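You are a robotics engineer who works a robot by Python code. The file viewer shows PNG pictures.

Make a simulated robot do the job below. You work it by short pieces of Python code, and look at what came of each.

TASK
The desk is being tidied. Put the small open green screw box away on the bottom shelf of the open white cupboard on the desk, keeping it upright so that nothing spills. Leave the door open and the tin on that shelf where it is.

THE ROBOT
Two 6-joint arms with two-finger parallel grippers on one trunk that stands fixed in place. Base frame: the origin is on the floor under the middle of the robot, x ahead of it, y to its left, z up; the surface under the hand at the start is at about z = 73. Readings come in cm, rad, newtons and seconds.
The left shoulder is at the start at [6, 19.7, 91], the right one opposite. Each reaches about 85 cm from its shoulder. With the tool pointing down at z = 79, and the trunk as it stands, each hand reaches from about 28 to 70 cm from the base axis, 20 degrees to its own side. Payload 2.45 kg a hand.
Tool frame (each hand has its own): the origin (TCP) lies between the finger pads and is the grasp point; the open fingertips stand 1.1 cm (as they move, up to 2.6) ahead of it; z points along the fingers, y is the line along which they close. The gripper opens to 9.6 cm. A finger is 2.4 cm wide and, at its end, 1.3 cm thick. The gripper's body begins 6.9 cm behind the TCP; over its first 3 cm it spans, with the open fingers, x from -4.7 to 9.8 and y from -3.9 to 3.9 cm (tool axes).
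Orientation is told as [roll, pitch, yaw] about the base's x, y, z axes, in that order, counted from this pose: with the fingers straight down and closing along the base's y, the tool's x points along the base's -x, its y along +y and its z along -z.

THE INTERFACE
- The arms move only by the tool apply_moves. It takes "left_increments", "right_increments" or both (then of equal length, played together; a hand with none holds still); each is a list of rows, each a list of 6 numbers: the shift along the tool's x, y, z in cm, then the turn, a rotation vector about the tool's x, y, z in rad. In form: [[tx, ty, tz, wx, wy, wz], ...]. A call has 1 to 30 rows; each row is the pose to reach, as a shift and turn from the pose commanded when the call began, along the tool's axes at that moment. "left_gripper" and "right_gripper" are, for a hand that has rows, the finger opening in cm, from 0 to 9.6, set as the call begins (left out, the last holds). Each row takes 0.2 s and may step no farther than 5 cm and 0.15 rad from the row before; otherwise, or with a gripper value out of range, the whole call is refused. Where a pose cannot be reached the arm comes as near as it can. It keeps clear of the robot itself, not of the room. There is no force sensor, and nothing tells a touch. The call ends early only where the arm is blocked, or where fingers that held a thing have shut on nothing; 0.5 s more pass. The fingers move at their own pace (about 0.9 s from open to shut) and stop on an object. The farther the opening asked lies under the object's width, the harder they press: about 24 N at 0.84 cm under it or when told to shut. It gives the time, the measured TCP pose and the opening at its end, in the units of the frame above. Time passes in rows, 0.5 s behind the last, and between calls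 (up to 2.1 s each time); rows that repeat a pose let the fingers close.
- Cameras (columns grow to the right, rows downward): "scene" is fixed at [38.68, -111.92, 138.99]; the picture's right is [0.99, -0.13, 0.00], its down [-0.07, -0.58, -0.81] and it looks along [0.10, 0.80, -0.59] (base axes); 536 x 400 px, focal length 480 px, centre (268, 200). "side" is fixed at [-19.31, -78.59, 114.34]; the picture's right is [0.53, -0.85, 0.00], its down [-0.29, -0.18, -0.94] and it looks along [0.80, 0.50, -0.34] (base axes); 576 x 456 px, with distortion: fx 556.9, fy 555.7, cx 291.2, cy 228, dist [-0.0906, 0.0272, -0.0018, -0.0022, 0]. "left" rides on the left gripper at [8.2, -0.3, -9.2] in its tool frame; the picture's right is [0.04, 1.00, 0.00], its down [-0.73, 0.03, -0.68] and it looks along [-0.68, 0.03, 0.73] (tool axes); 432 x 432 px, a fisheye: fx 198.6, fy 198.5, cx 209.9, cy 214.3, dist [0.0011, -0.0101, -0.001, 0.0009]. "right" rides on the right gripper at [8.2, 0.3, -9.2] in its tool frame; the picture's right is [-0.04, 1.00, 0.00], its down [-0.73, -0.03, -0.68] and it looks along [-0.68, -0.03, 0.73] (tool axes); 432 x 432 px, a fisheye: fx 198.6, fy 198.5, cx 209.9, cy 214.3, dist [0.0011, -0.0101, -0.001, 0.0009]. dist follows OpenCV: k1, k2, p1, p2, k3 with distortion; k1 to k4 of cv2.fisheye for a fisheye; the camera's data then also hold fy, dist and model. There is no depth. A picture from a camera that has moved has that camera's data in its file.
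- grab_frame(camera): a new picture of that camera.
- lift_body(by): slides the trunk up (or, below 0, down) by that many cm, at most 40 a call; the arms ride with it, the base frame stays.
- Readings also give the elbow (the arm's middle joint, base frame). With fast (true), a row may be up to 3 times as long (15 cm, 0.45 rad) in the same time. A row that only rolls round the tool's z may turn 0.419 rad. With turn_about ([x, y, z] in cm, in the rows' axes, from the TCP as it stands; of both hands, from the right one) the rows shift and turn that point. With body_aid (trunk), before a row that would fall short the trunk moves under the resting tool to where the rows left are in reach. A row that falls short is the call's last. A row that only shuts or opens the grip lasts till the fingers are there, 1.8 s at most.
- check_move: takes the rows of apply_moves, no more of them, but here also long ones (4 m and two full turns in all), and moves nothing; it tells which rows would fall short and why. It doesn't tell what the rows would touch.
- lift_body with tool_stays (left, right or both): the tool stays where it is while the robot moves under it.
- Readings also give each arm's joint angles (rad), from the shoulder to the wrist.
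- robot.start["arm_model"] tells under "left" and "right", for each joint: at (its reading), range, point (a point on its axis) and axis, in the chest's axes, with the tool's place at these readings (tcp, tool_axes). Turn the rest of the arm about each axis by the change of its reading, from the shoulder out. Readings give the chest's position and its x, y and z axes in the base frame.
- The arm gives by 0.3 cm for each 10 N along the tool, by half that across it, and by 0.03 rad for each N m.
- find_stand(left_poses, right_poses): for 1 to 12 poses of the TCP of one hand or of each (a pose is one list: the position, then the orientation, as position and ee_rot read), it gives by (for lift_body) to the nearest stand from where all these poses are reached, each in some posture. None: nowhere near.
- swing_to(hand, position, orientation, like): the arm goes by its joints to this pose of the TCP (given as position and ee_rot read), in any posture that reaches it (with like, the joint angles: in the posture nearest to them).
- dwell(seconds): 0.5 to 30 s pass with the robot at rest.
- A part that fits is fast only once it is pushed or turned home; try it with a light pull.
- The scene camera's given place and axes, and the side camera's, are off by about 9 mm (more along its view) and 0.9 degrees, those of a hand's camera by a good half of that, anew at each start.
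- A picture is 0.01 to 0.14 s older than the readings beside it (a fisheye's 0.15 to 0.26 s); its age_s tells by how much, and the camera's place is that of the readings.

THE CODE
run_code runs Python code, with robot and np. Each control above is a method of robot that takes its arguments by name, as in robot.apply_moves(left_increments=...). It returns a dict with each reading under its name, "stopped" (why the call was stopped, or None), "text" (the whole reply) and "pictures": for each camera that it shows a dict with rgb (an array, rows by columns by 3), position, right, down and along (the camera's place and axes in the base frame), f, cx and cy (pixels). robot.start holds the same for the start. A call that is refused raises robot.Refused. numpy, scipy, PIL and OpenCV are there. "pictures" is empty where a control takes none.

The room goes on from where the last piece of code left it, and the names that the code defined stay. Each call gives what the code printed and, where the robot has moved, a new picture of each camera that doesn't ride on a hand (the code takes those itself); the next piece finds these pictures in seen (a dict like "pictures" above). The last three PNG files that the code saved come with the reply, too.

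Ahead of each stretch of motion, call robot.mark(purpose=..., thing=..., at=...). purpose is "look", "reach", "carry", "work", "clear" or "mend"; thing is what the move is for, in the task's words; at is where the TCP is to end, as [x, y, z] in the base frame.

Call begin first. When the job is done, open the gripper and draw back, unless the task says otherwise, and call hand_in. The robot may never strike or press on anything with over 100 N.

Request:
begin()

```text
The code runs in /workdir/runs/start0.
t: 0.0
left_position: [47.0, -4.04, 99.33]
left_ee_rot: [-0.002, 0.001, -0.001]
left_finger_gap: 9.59
left_joint angles: [-0.675, 0.679, 0.0, 1.124, -0.269, 1.562, 0.709]
left_elbow: [24.73, 14.29, 118.62]
right_position: [40.65, -44.41, 99.68]
right_ee_rot: [-0.002, -0.001, 0.001]
right_finger_gap: 9.6
right_joint angles: [0.347, 0.148, 0.0, 1.374, -0.328, 1.501, -0.344]
right_elbow: [13.88, -33.6, 120.63]
trunk travel left (down, up): [-38.5, 20.5]
chest position: [-0.04, 0.01, 90.83]
chest axes: [[1.0, -0.0002, -0.0005], [0.0002, 1.0, 0.0], [0.0005, 0.0, 1.0]]
at 0 s; pictures: scene, side
```

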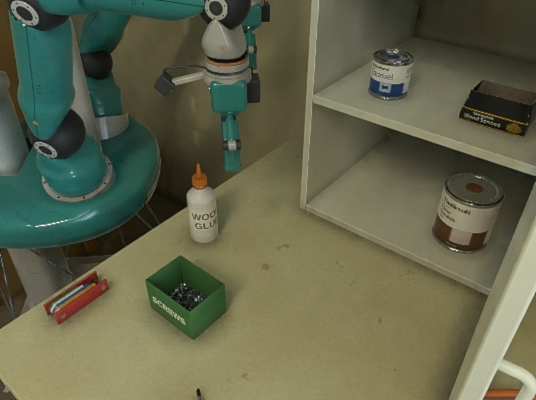

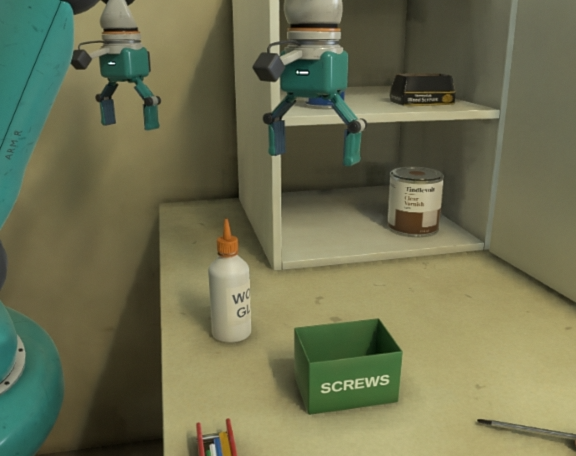

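```python
from PIL import Image
import cv2
print(robot.start.keys())
for k,v in robot.start.items():
    if k not in('pictures','text'): print(k,v)
P={}
for c in ['scene','side','left','right']:
    r=robot.grab_frame(camera=c)
    p=r['pictures'][c]; P[c]=p
    print(c,{k:v for k,v in p.items() if k!='rgb'})
def sv(p,name,s=2,box=None):
    im=Image.fromarray(p['rgb'] if isinstance(p,dict) else p)
    if box: im=im.crop(box)
    im.resize((im.width*s,im.height*s),Image.LANCZOS).save(name)
sv(P['left'],'l.png');sv(P['right'],'r.png');sv(P['scene'],'scene.png',3)
```

```text
dict_keys(['stopped', 'text', 't', 'left_position', 'left_ee_rot', 'left_finger_gap', 'left_joint angles', 'left_elbow', 'right_position', 'right_ee_rot', 'right_finger_gap', 'right_joint angles', 'right_elbow', 'trunk travel left (down, up)', 'chest position', 'chest axes', 'pictures', 'arm_model'])
stopped None
t 0.0
left_position [47.0, -4.04, 99.33]
left_ee_rot [-0.002, 0.001, -0.001]
left_finger_gap 9.59
left_joint angles [-0.675, 0.679, 0.0, 1.124, -0.269, 1.562, 0.709]
left_elbow [24.73, 14.29, 118.62]
right_position [40.65, -44.41, 99.68]
right_ee_rot [-0.002, -0.001, 0.001]
right_finger_gap 9.6
right_joint angles [0.347, 0.148, 0.0, 1.374, -0.328, 1.501, -0.344]
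right_elbow [13.88, -33.6, 120.63]
trunk travel left (down, up) [-38.5, 20.5]
chest position [-0.04, 0.01, 90.83]
chest axes [[1.0, -0.0002, -0.0005], [0.0002, 1.0, 0.0], [0.0005, 0.0, 1.0]]
arm_model {'left': {'at': [-0.67492, 0.67806, 0.0, 1.12417, -0.26913, 1.56277, 0.70791], 'range': [[-2.25147, 2.25147], [-1.46608, 2.05949], [0.0, 0.0], [0.03491, 2.56563], [-2.86234, 2.86234], [-2.00713, 2.00713], [-3.00197, 3.00197]], 'point': [[5.96, 14.3, -14.7], [5.95, 19.72, 0.15], [10.87, 18.71, 8.85], [24.49, 13.95, 27.65], [32.06, 8.72, 31.01], [46.8, -3.88, 30.89], [46.8, -3.9, 23.89]], 'axis': [[-0.0005, 0.3429, 0.9394], [0.625, 0.7334, -0.2674], [0.0, 0.0, 0.0], [0.625, 0.7334, -0.2674], [-0.7599, 0.65, 0.0066], [0.65, 0.7599, -0.0016], [0.0, 0.0021, 1.0]], 'slides': [False, False, False, False, False, False, False], 'tcp': [46.8, -3.93, 8.73], 'tool_axes': [[-1.0, -0.0003, 0.0], [-0.0003, 1.0, -0.0021], [0.0, -0.0021, -1.0]]}, 'right': {'at': [0.34784, 0.14835, 0.0, 1.37305, -0.32899, 1.50029, -0.34418], 'range': [[-2.25147, 2.25147], [-1.46608, 2.05949], [0.0, 0.0], [0.03491, 2.56563], [-2.86234, 2.86234], [-2.00713, 2.00713], [-3.00197, 3.00197]], 'point': [[5.96, -14.29, -14.7], [5.95, -19.72, 0.15], [7.34, -23.6, 9.31], [13.89, -33.6, 29.78], [22.29, -37.83, 32.49], [40.5, -44.36, 31.14], [40.51, -44.36, 24.14]], 'axis': [[0.0005, 0.3429, -0.9394], [0.3408, 0.8831, 0.3225], [0.0, 0.0, 0.0], [0.3408, 0.8831, 0.3225], [0.939, -0.3368, -0.0699], [0.3376, 0.9413, 0.0003], [0.0006, 0.0001, -1.0]], 'slides': [False, False, False, False, False, False, False], 'tcp': [40.51, -44.36, 8.98], 'tool_axes': [[-1.0, 0.0003, -0.0006], [0.0003, 1.0, 0.0001], [0.0006, 0.0001, -1.0]]}}
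scene {'position': array([  38.68, -111.92,  138.99]), 'right': array([ 0.9919, -0.1268,  0.    ]), 'down': array([-0.0745, -0.583 , -0.8091]), 'along': array([ 0.1026,  0.8025, -0.5877]), 'f': 479.9, 'cx': 268.0, 'cy': 200.0, 'age_s': 0.087}
side {'position': array([-19.31, -78.59, 114.34]), 'right': array([ 0.5318, -0.8469,  0.    ]), 'down': array([-0.2902, -0.1822, -0.9394]), 'along': array([ 0.7956,  0.4996, -0.3427]), 'f': 556.9, 'cx': 291.2, 'cy': 228.0, 'fy': 555.7, 'dist': array([-0.0906,  0.0272, -0.0018, -0.0022,  0.    ]), 'model': 'radial', 'age_s': 0.1}
left {'position': array([ 38.72,  -4.1 , 108.63]), 'right': array([-0.0409,  0.9992, -0.0011]), 'down': array([0.734 , 0.0307, 0.6785]), 'along': array([ 0.678 ,  0.0269, -0.7346]), 'f': 198.6, 'cx': 209.9, 'cy': 214.3, 'fy': 198.5, 'dist': array([ 0.0011, -0.0101, -0.001 ,  0.0009]), 'model': 'fisheye', 'age_s': 0.17}
right {'position': array([ 32.53, -44.12, 108.91]), 'right': array([ 3.890e-02,  9.993e-01, -5.000e-04]), 'down': array([ 0.7349, -0.0283,  0.6776]), 'along': array([ 0.6772, -0.0267, -0.7354]), 'f': 198.6, 'cx': 209.9, 'cy': 214.3, 'fy': 198.5, 'dist': array([ 0.0011, -0.0101, -0.001 ,  0.0009]), 'model': 'fisheye', 'age_s': 0.207}
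at 0 s; pictures: l.png, r.png, scene.png
```

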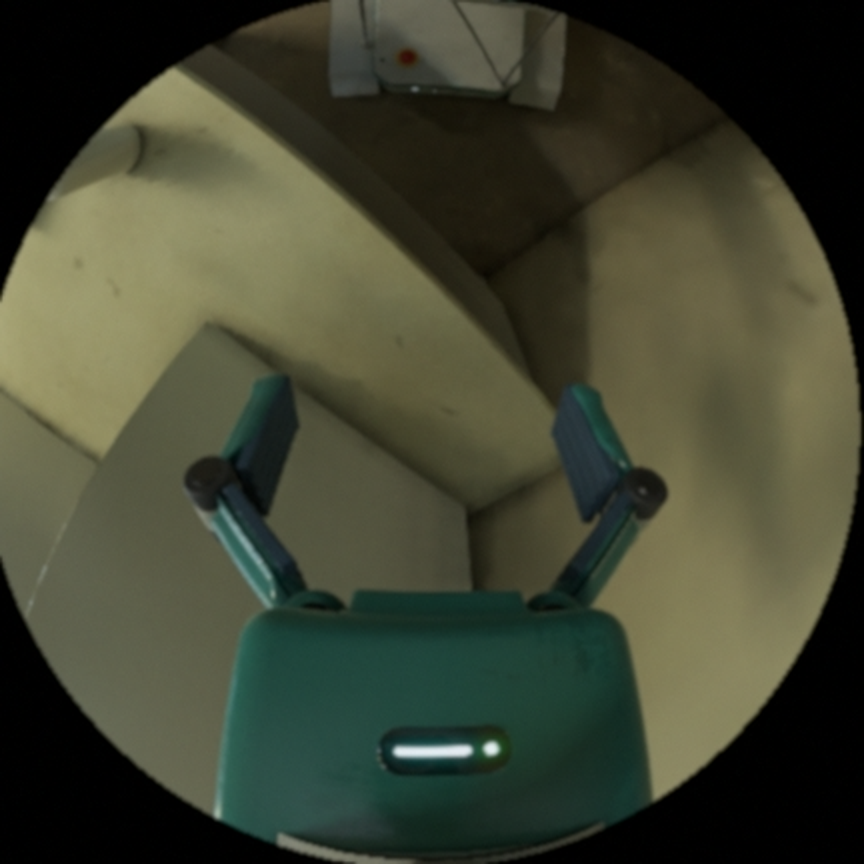

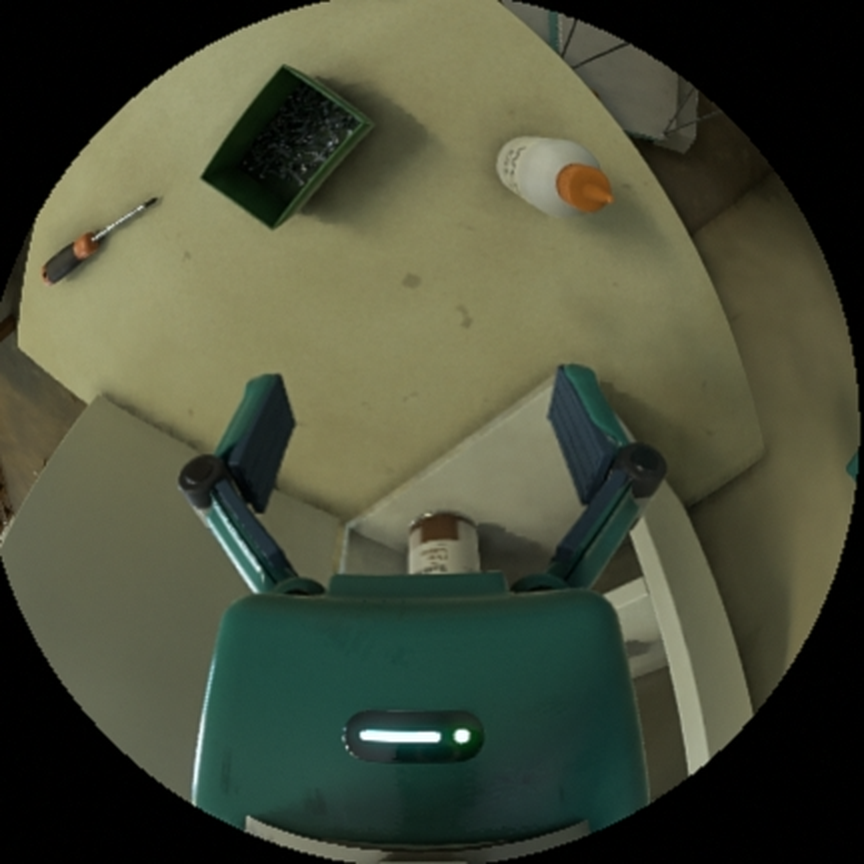

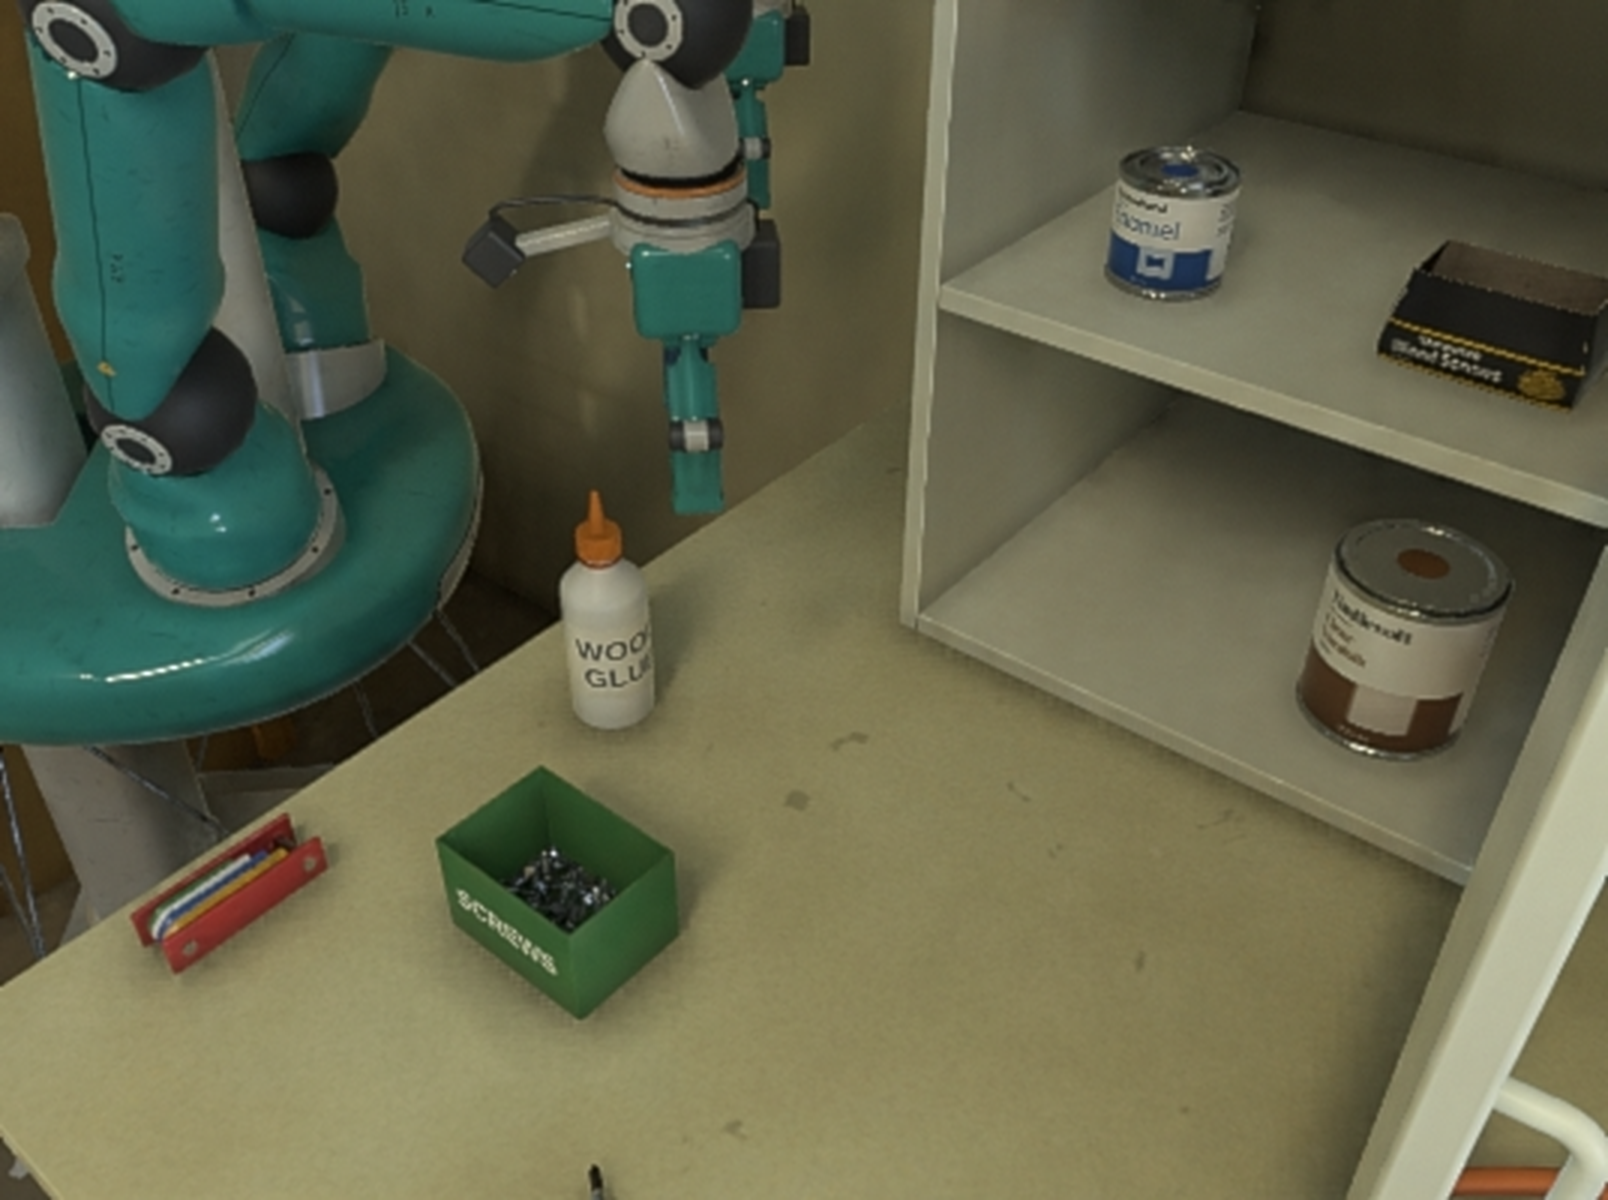

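```python
def ray(p,u,v):
    m=p.get('model')
    K=np.array([[p['f'],0,p['cx']],[0,p.get('fy',p['f']),p['cy']],[0,0,1.]])
    pt=np.array([[[u,v]]],float)
    if m=='fisheye':
        x=(u-p['cx'])/p['f']; y=(v-p['cy'])/p['fy']; td=np.hypot(x,y); k=p['dist']; th=td
        for _ in range(30):
            th=td/(1+k[0]*th**2+k[1]*th**4+k[2]*th**6+k[3]*th**8)
        d=np.array([x/td*np.sin(th),y/td*np.sin(th),np.cos(th)])
    elif m=='radial':
        x,y=cv2.undistortPoints(pt,K,np.array(p['dist']))[0,0]; d=np.array([x,y,1])
    else: d=np.array([(u-p['cx'])/p['f'],(v-p['cy'])/p['f'],1])
    w=d[0]*p['right']+d[1]*p['down']+d[2]*p['along']
    return np.array(p['position']),w/np.linalg.norm(w)
def proj(p,X):
    X=np.atleast_2d(np.array(X,float))-p['position']
    c=np.stack([X@p['right'],X@p['down'],X@p['along']],1)
    m=p.get('model')
    if m=='fisheye':
        r=np.hypot(c[:,0],c[:,1]); th=np.arctan2(r,c[:,2]);k=p['dist']
        td=th*(1+k[0]*th**2+k[1]*th**4+k[2]*th**6+k[3]*th**8)
        return np.stack([p['cx']+p['f']*td*c[:,0]/r,p['cy']+p['fy']*td*c[:,1]/r],1)
    x=c[:,0]/c[:,2];y=c[:,1]/c[:,2]
    if m=='radial':
        k1,k2,p1,p2,k3=p['dist'];r2=x*x+y*y;f=1+k1*r2+k2*r2**2+k3*r2**3
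        x,y=x*f+2*p1*x*y+p2*(r2+2*x*x),y*f+p1*(r2+2*y*y)+2*p2*x*y
    return np.stack([p['cx']+p['f']*x,p['cy']+p.get('fy',p['f'])*y],1)
def onz(p,u,v,z):
    o,d=ray(p,u,v);return o+d*(z-o[2])/d[2]
def tri(*obs):
    A=np.zeros((3,3));b=np.zeros(3);rs=[]
    for p,u,v in obs:
        o,d=ray(p,u,v);M=np.eye(3)-np.outer(d,d);A+=M;b+=M@o;rs.append((o,M))
    X=np.linalg.solve(A,b)
    return X.round(2),[round(float(np.linalg.norm(M@(X-o))),2) for o,M in rs]
from PIL import ImageDraw
def zoom(p,name,box,s=6,step=10,gain=1.0,pts=None):
    a=np.clip(p['rgb'].astype(float)*gain,0,255).astype(np.uint8)
    im=Image.fromarray(a).crop(box); im=im.resize((im.width*s,im.height*s),Image.BICUBIC)
    d=ImageDraw.Draw(im)
    for x in range((box[0]//step+1)*step,box[2],step):
        X=(x-box[0]+.5)*s; d.line([(X,0),(X,8)],fill='yellow'); d.text((X+2,8),str(x),fill='yellow')
        for y in range((box[1]//step+1)*step,box[3],step):
            Y=(y-box[1]+.5)*s; d.point((X,Y),fill='red');d.point((X+1,Y),fill='red')
    for y in range((box[1]//step+1)*step,box[3],step):
        Y=(y-box[1]+.5)*s; d.line([(0,Y),(8,Y)],fill='yellow'); d.text((10,Y-4),str(y),fill='yellow')
    if pts is not None:
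        for u,v in pts:
            X=(u-box[0]+.5)*s;Y=(v-box[1]+.5)*s;d.ellipse([X-3,Y-3,X+3,Y+3],outline='magenta')
    im.save(name)
zoom(P['scene'],'a.png',(130,240,250,350),8)
zoom(P['side'],'b.png',(280,305,420,425),8)
zoom(P['right'],'c.png',(85,20,205,130),8,gain=1.5)
```

```text
at 0 s; pictures: a.png, b.png, c.png
```

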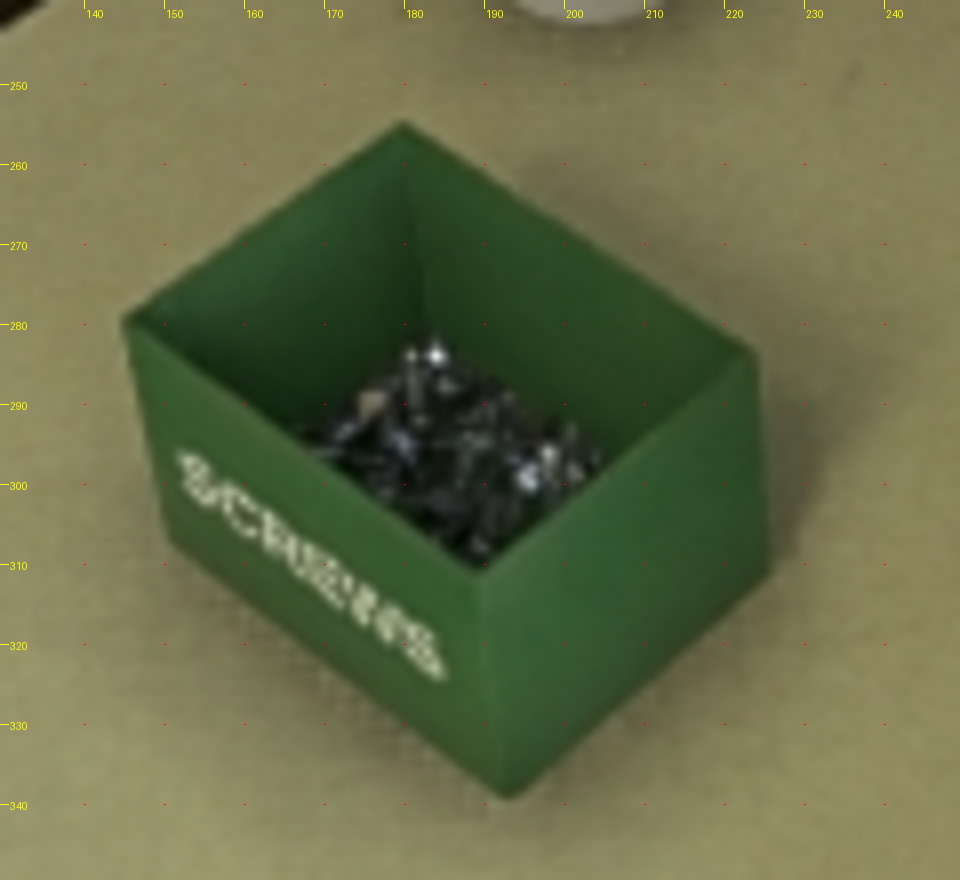

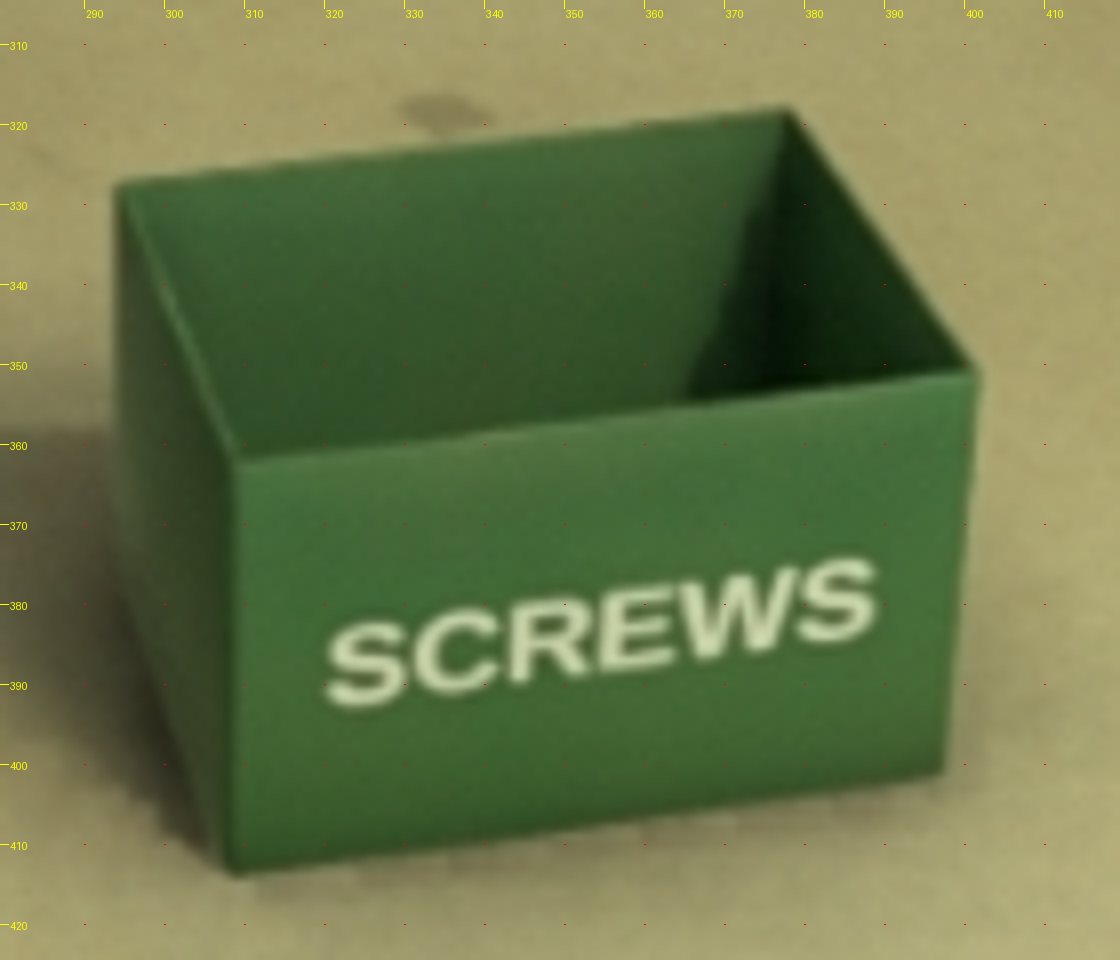

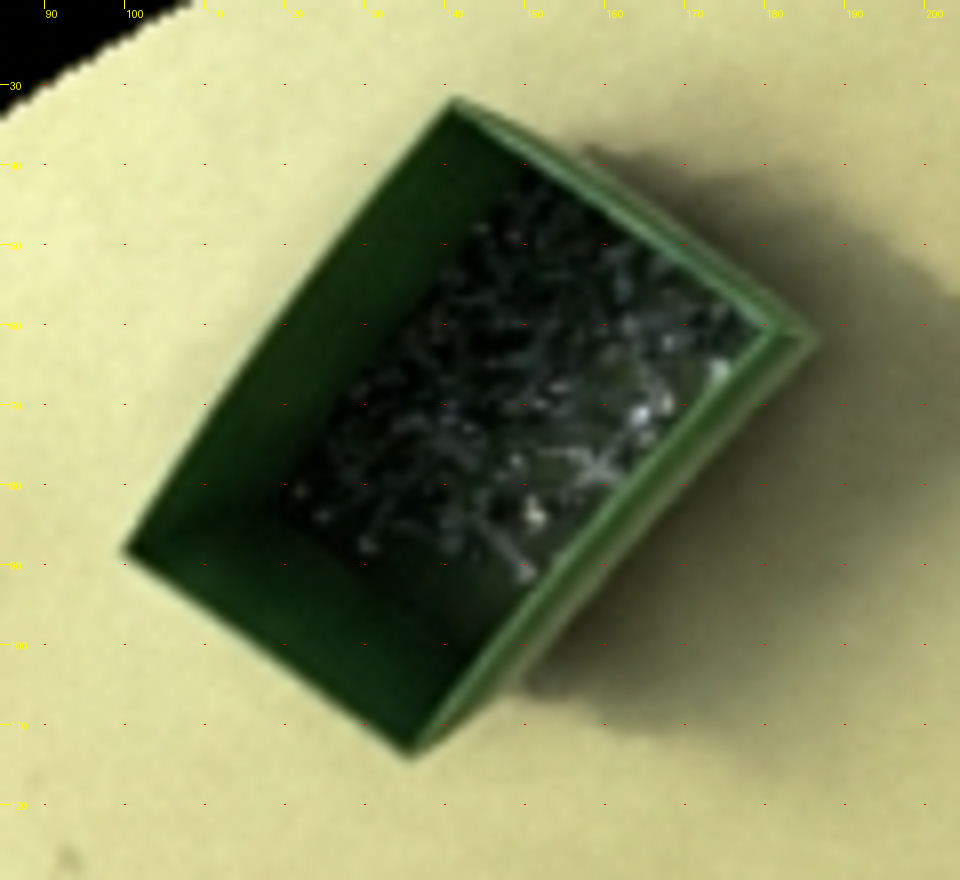

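```python
S,D,R,L=P['scene'],P['side'],P['right'],P['left']
print(tri((S,144.5,279.3),(D,309,362),(R,141,31.7)))
print(tri((S,189.3,311),(D,402,350.7),(R,99.5,88)))
print(tri((S,224,283.3),(D,378,317.7),(R,135.7,114.5)))
print(tri((S,180,254.3),(D,293.7,327.5),(R,181.5,60)))
print(tri((S,150.7,307),(D,308.5,414.3)),tri((S,193,339.7),(D,397.5,401)))
zoom(S,'a.png',(280,0,536,400),4,20,1.3)
zoom(D,'b.png',(220,0,576,330),4,20,1.2)
zoom(R,'c.png',(0,120,432,400),4,20,1.3)
```

```text
(array([ 25.54, -52.7 ,  80.41]), [0.57, 0.47, 0.43])
(array([ 32.86, -60.37,  80.32]), [0.43, 0.43, 0.11])
(array([ 38.42, -55.11,  80.39]), [0.44, 0.39, 0.16])
(array([ 31.07, -47.43,  80.49]), [0.64, 0.59, 0.4])
(array([ 25.3 , -52.57,  73.43]), [0.53, 0.53]) (array([ 32.72, -60.41,  73.4 ]), [0.38, 0.38])
at 0 s; pictures: a.png, b.png, c.png
```

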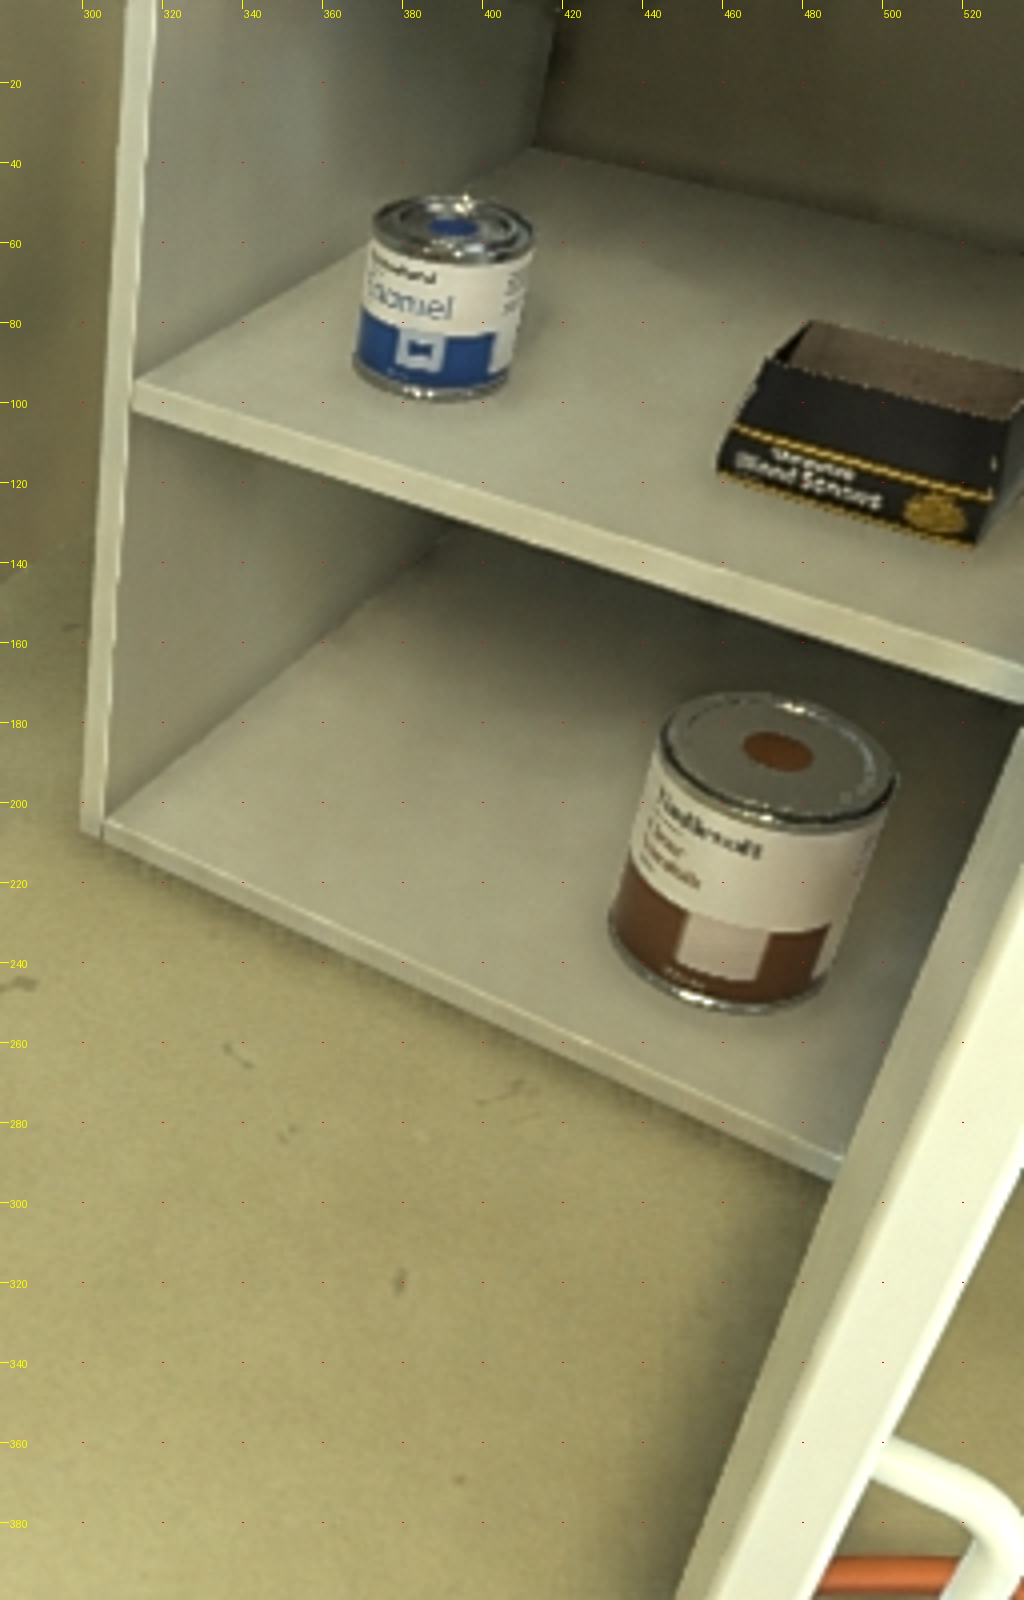

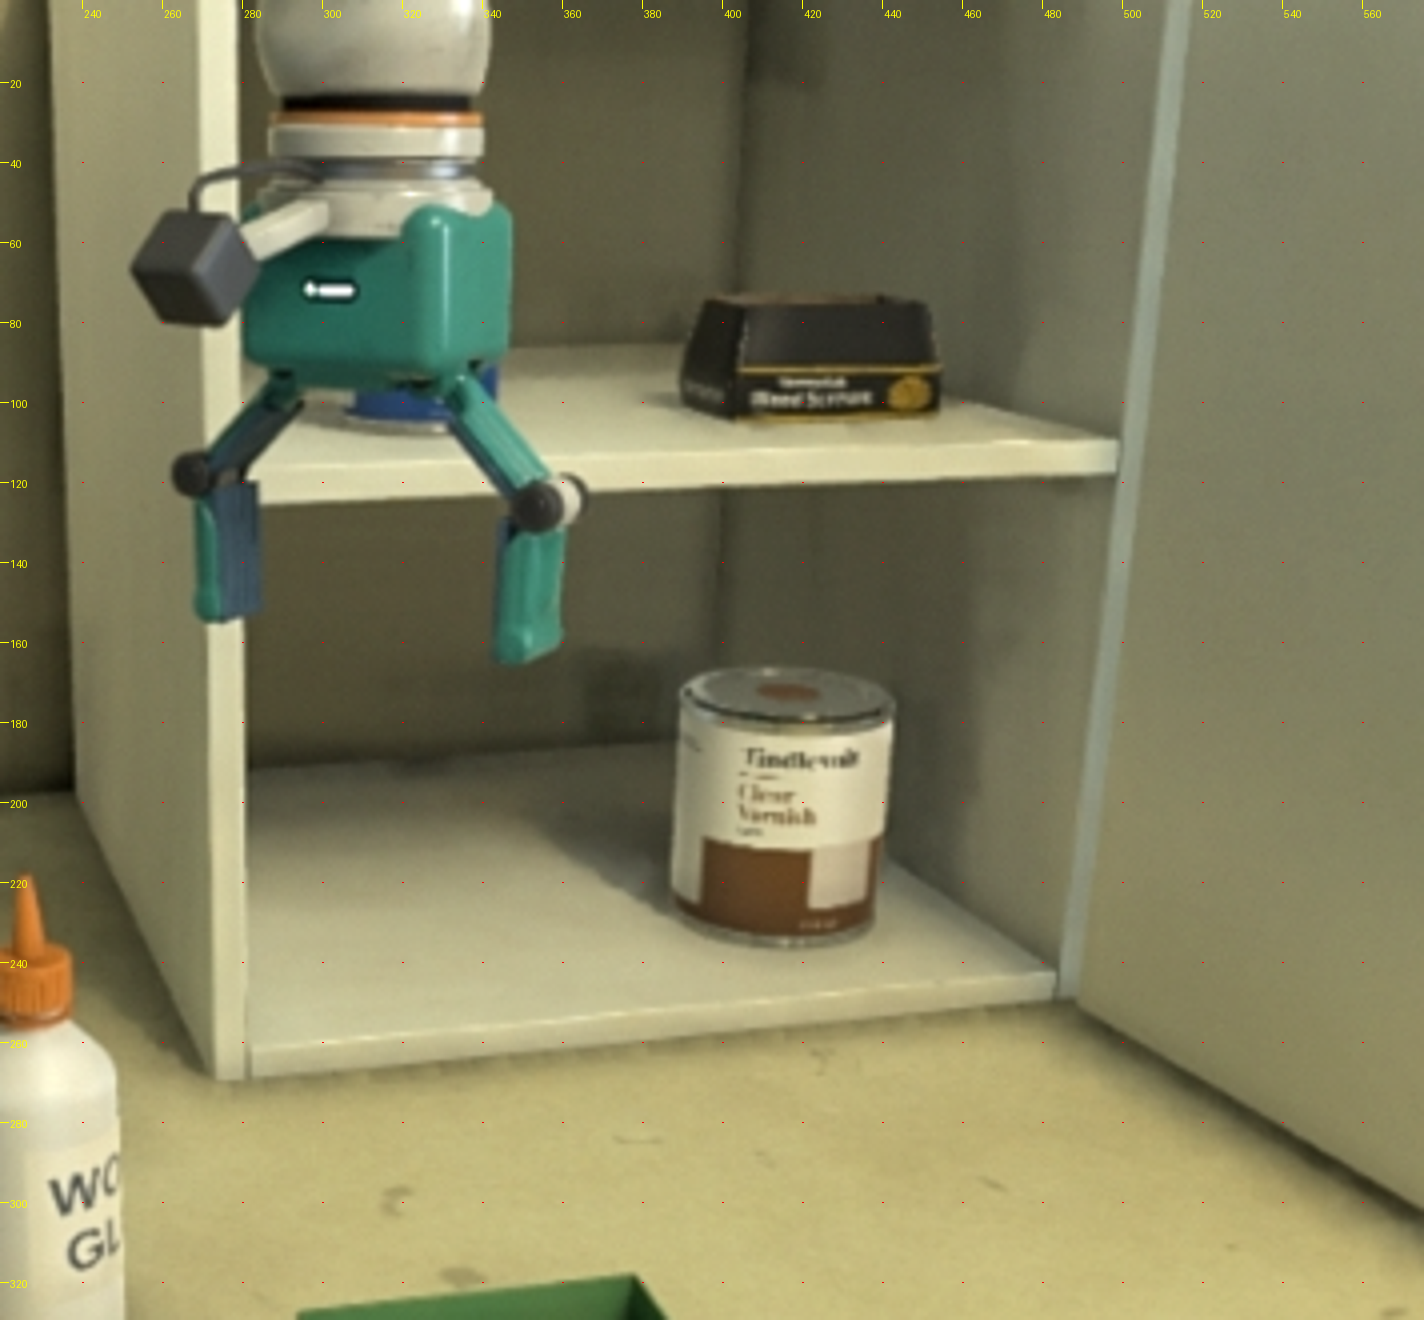

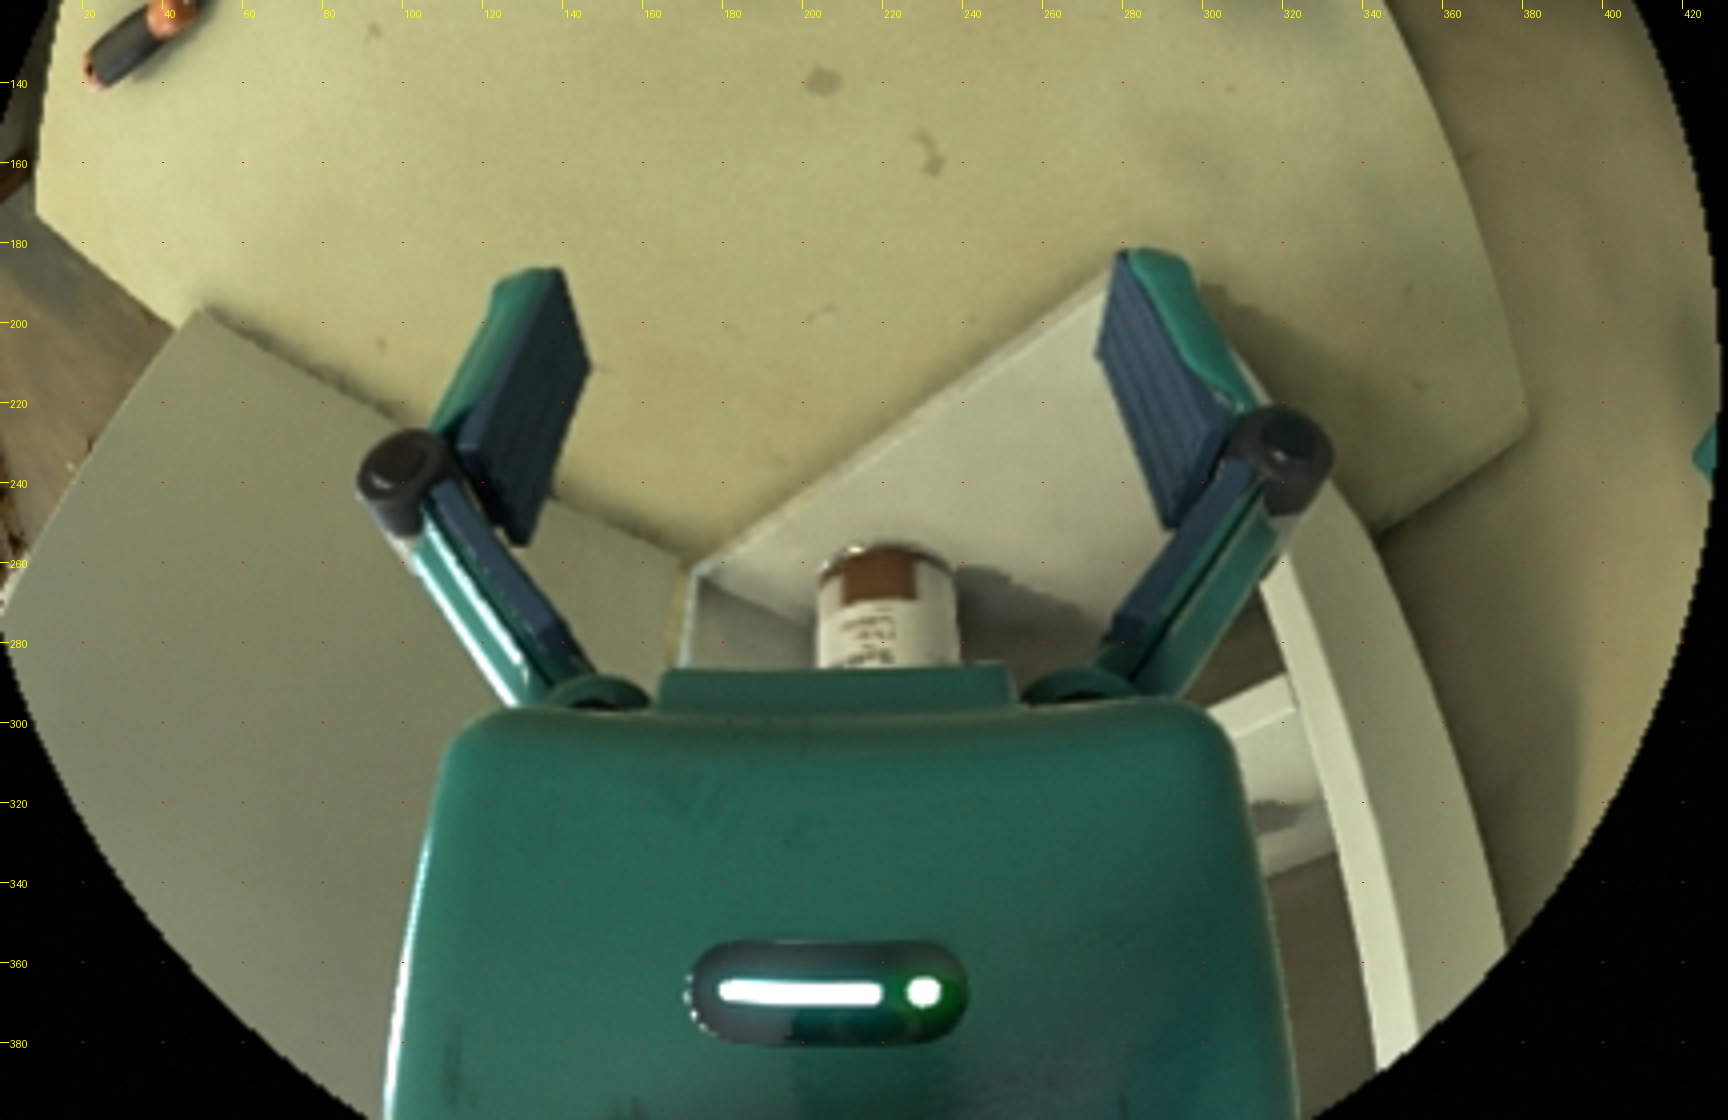

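```python
zoom(S,'a.png',(140,0,300,260),5,10,1.3)
zoom(D,'b.png',(50,0,260,240),5,10,1.2)
zoom(L,'c.png',(0,20,320,320),4,20,1.8)
```

```text
at 0 s; pictures: a.png, b.png, c.png
```

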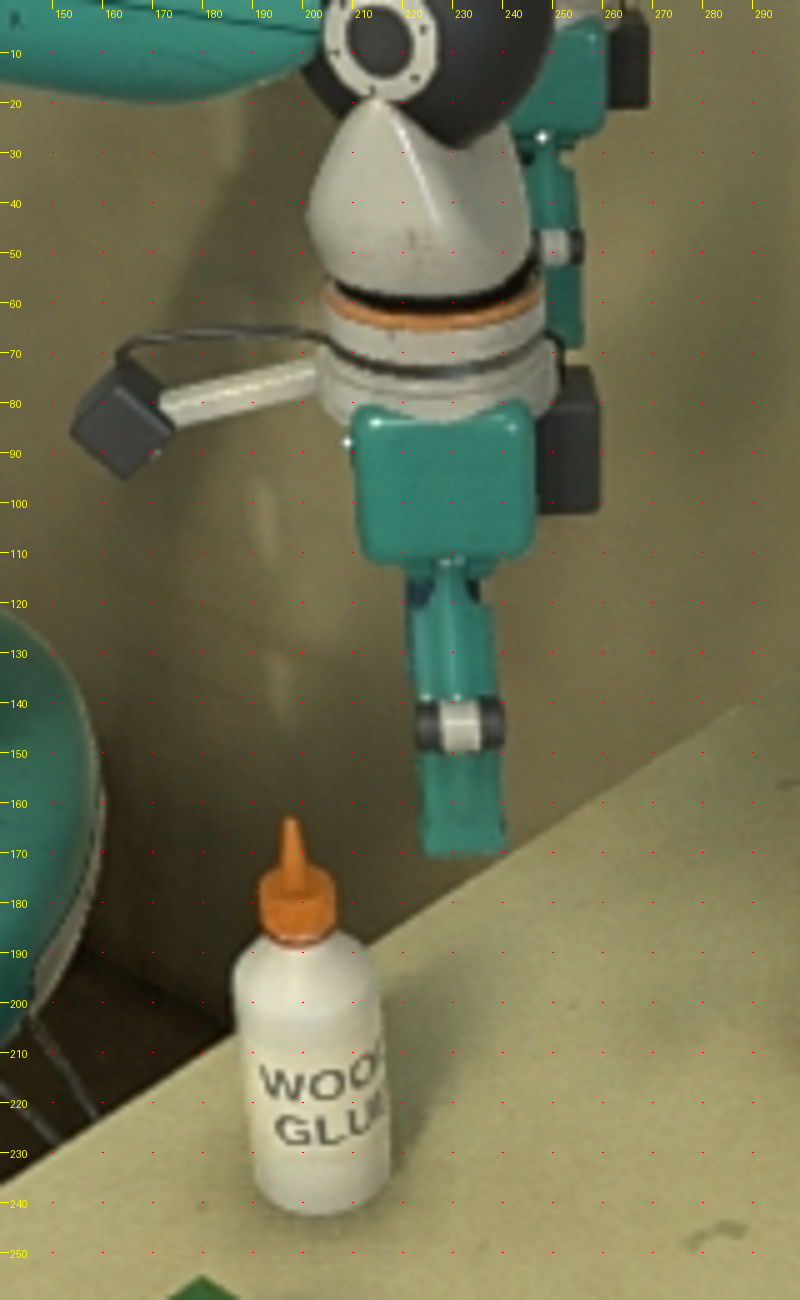

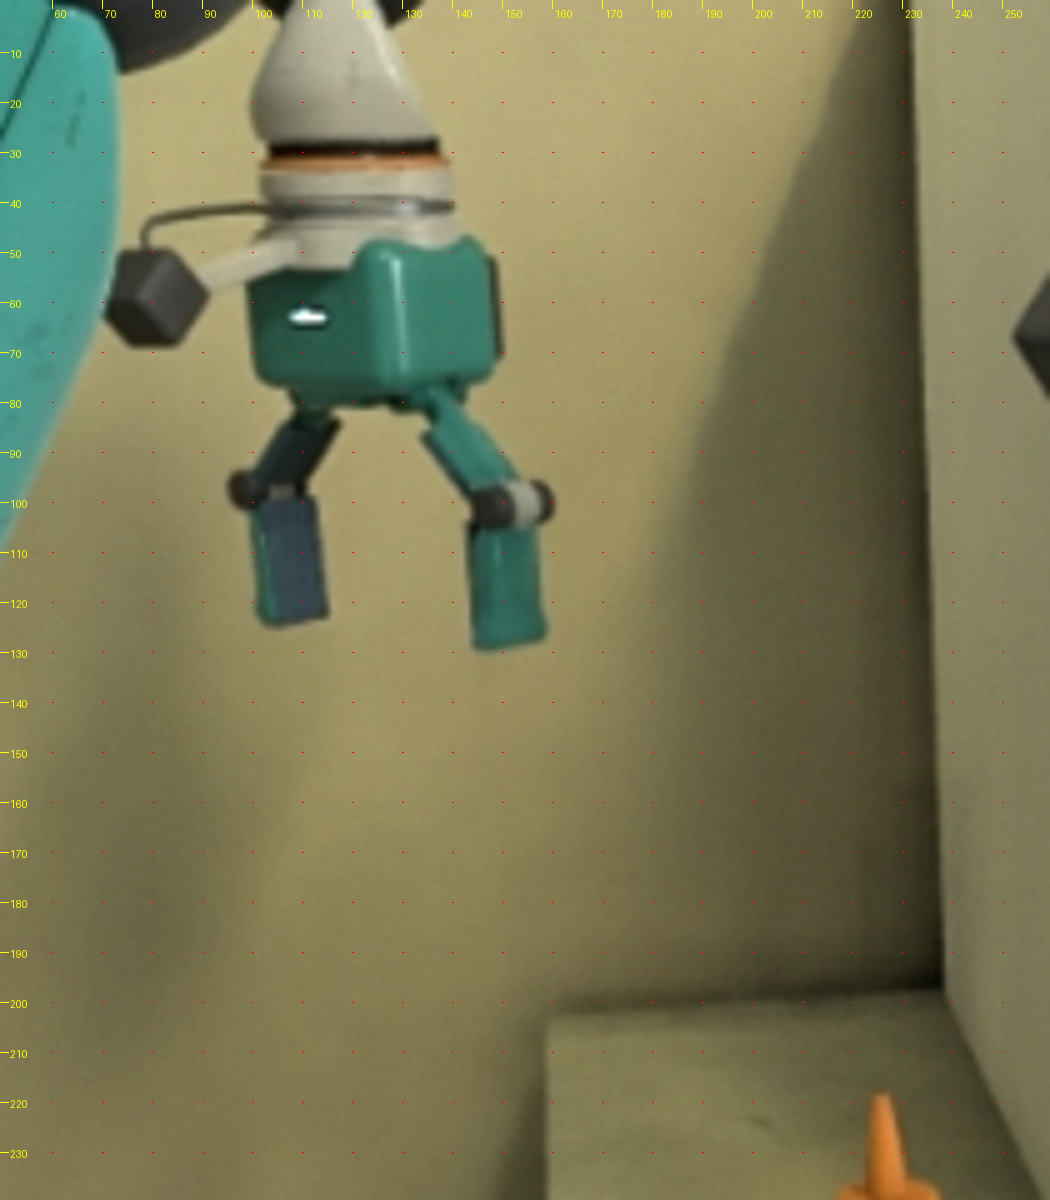

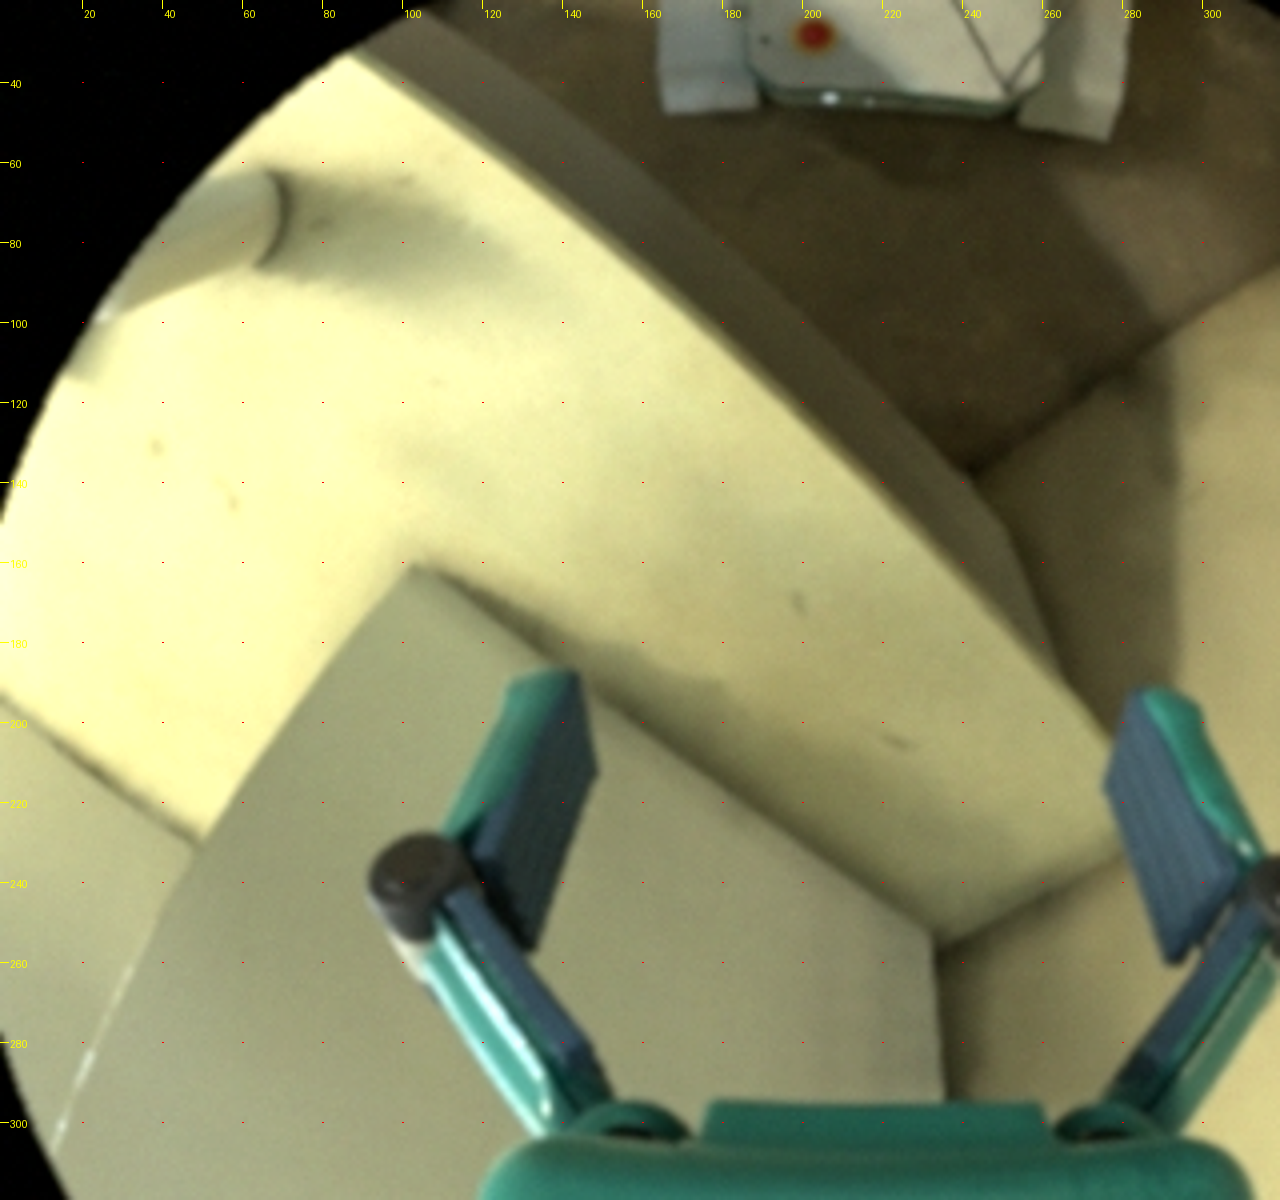

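```python
zoom(D,'a.png',(140,200,576,456),3,20,1.1)
zoom(R,'b.png',(0,0,432,200),4,20,1.3)
zoom(S,'c.png',(0,230,300,400),5,10,1.3)
```

```text
at 0 s; pictures: a.png, b.png, c.png
```

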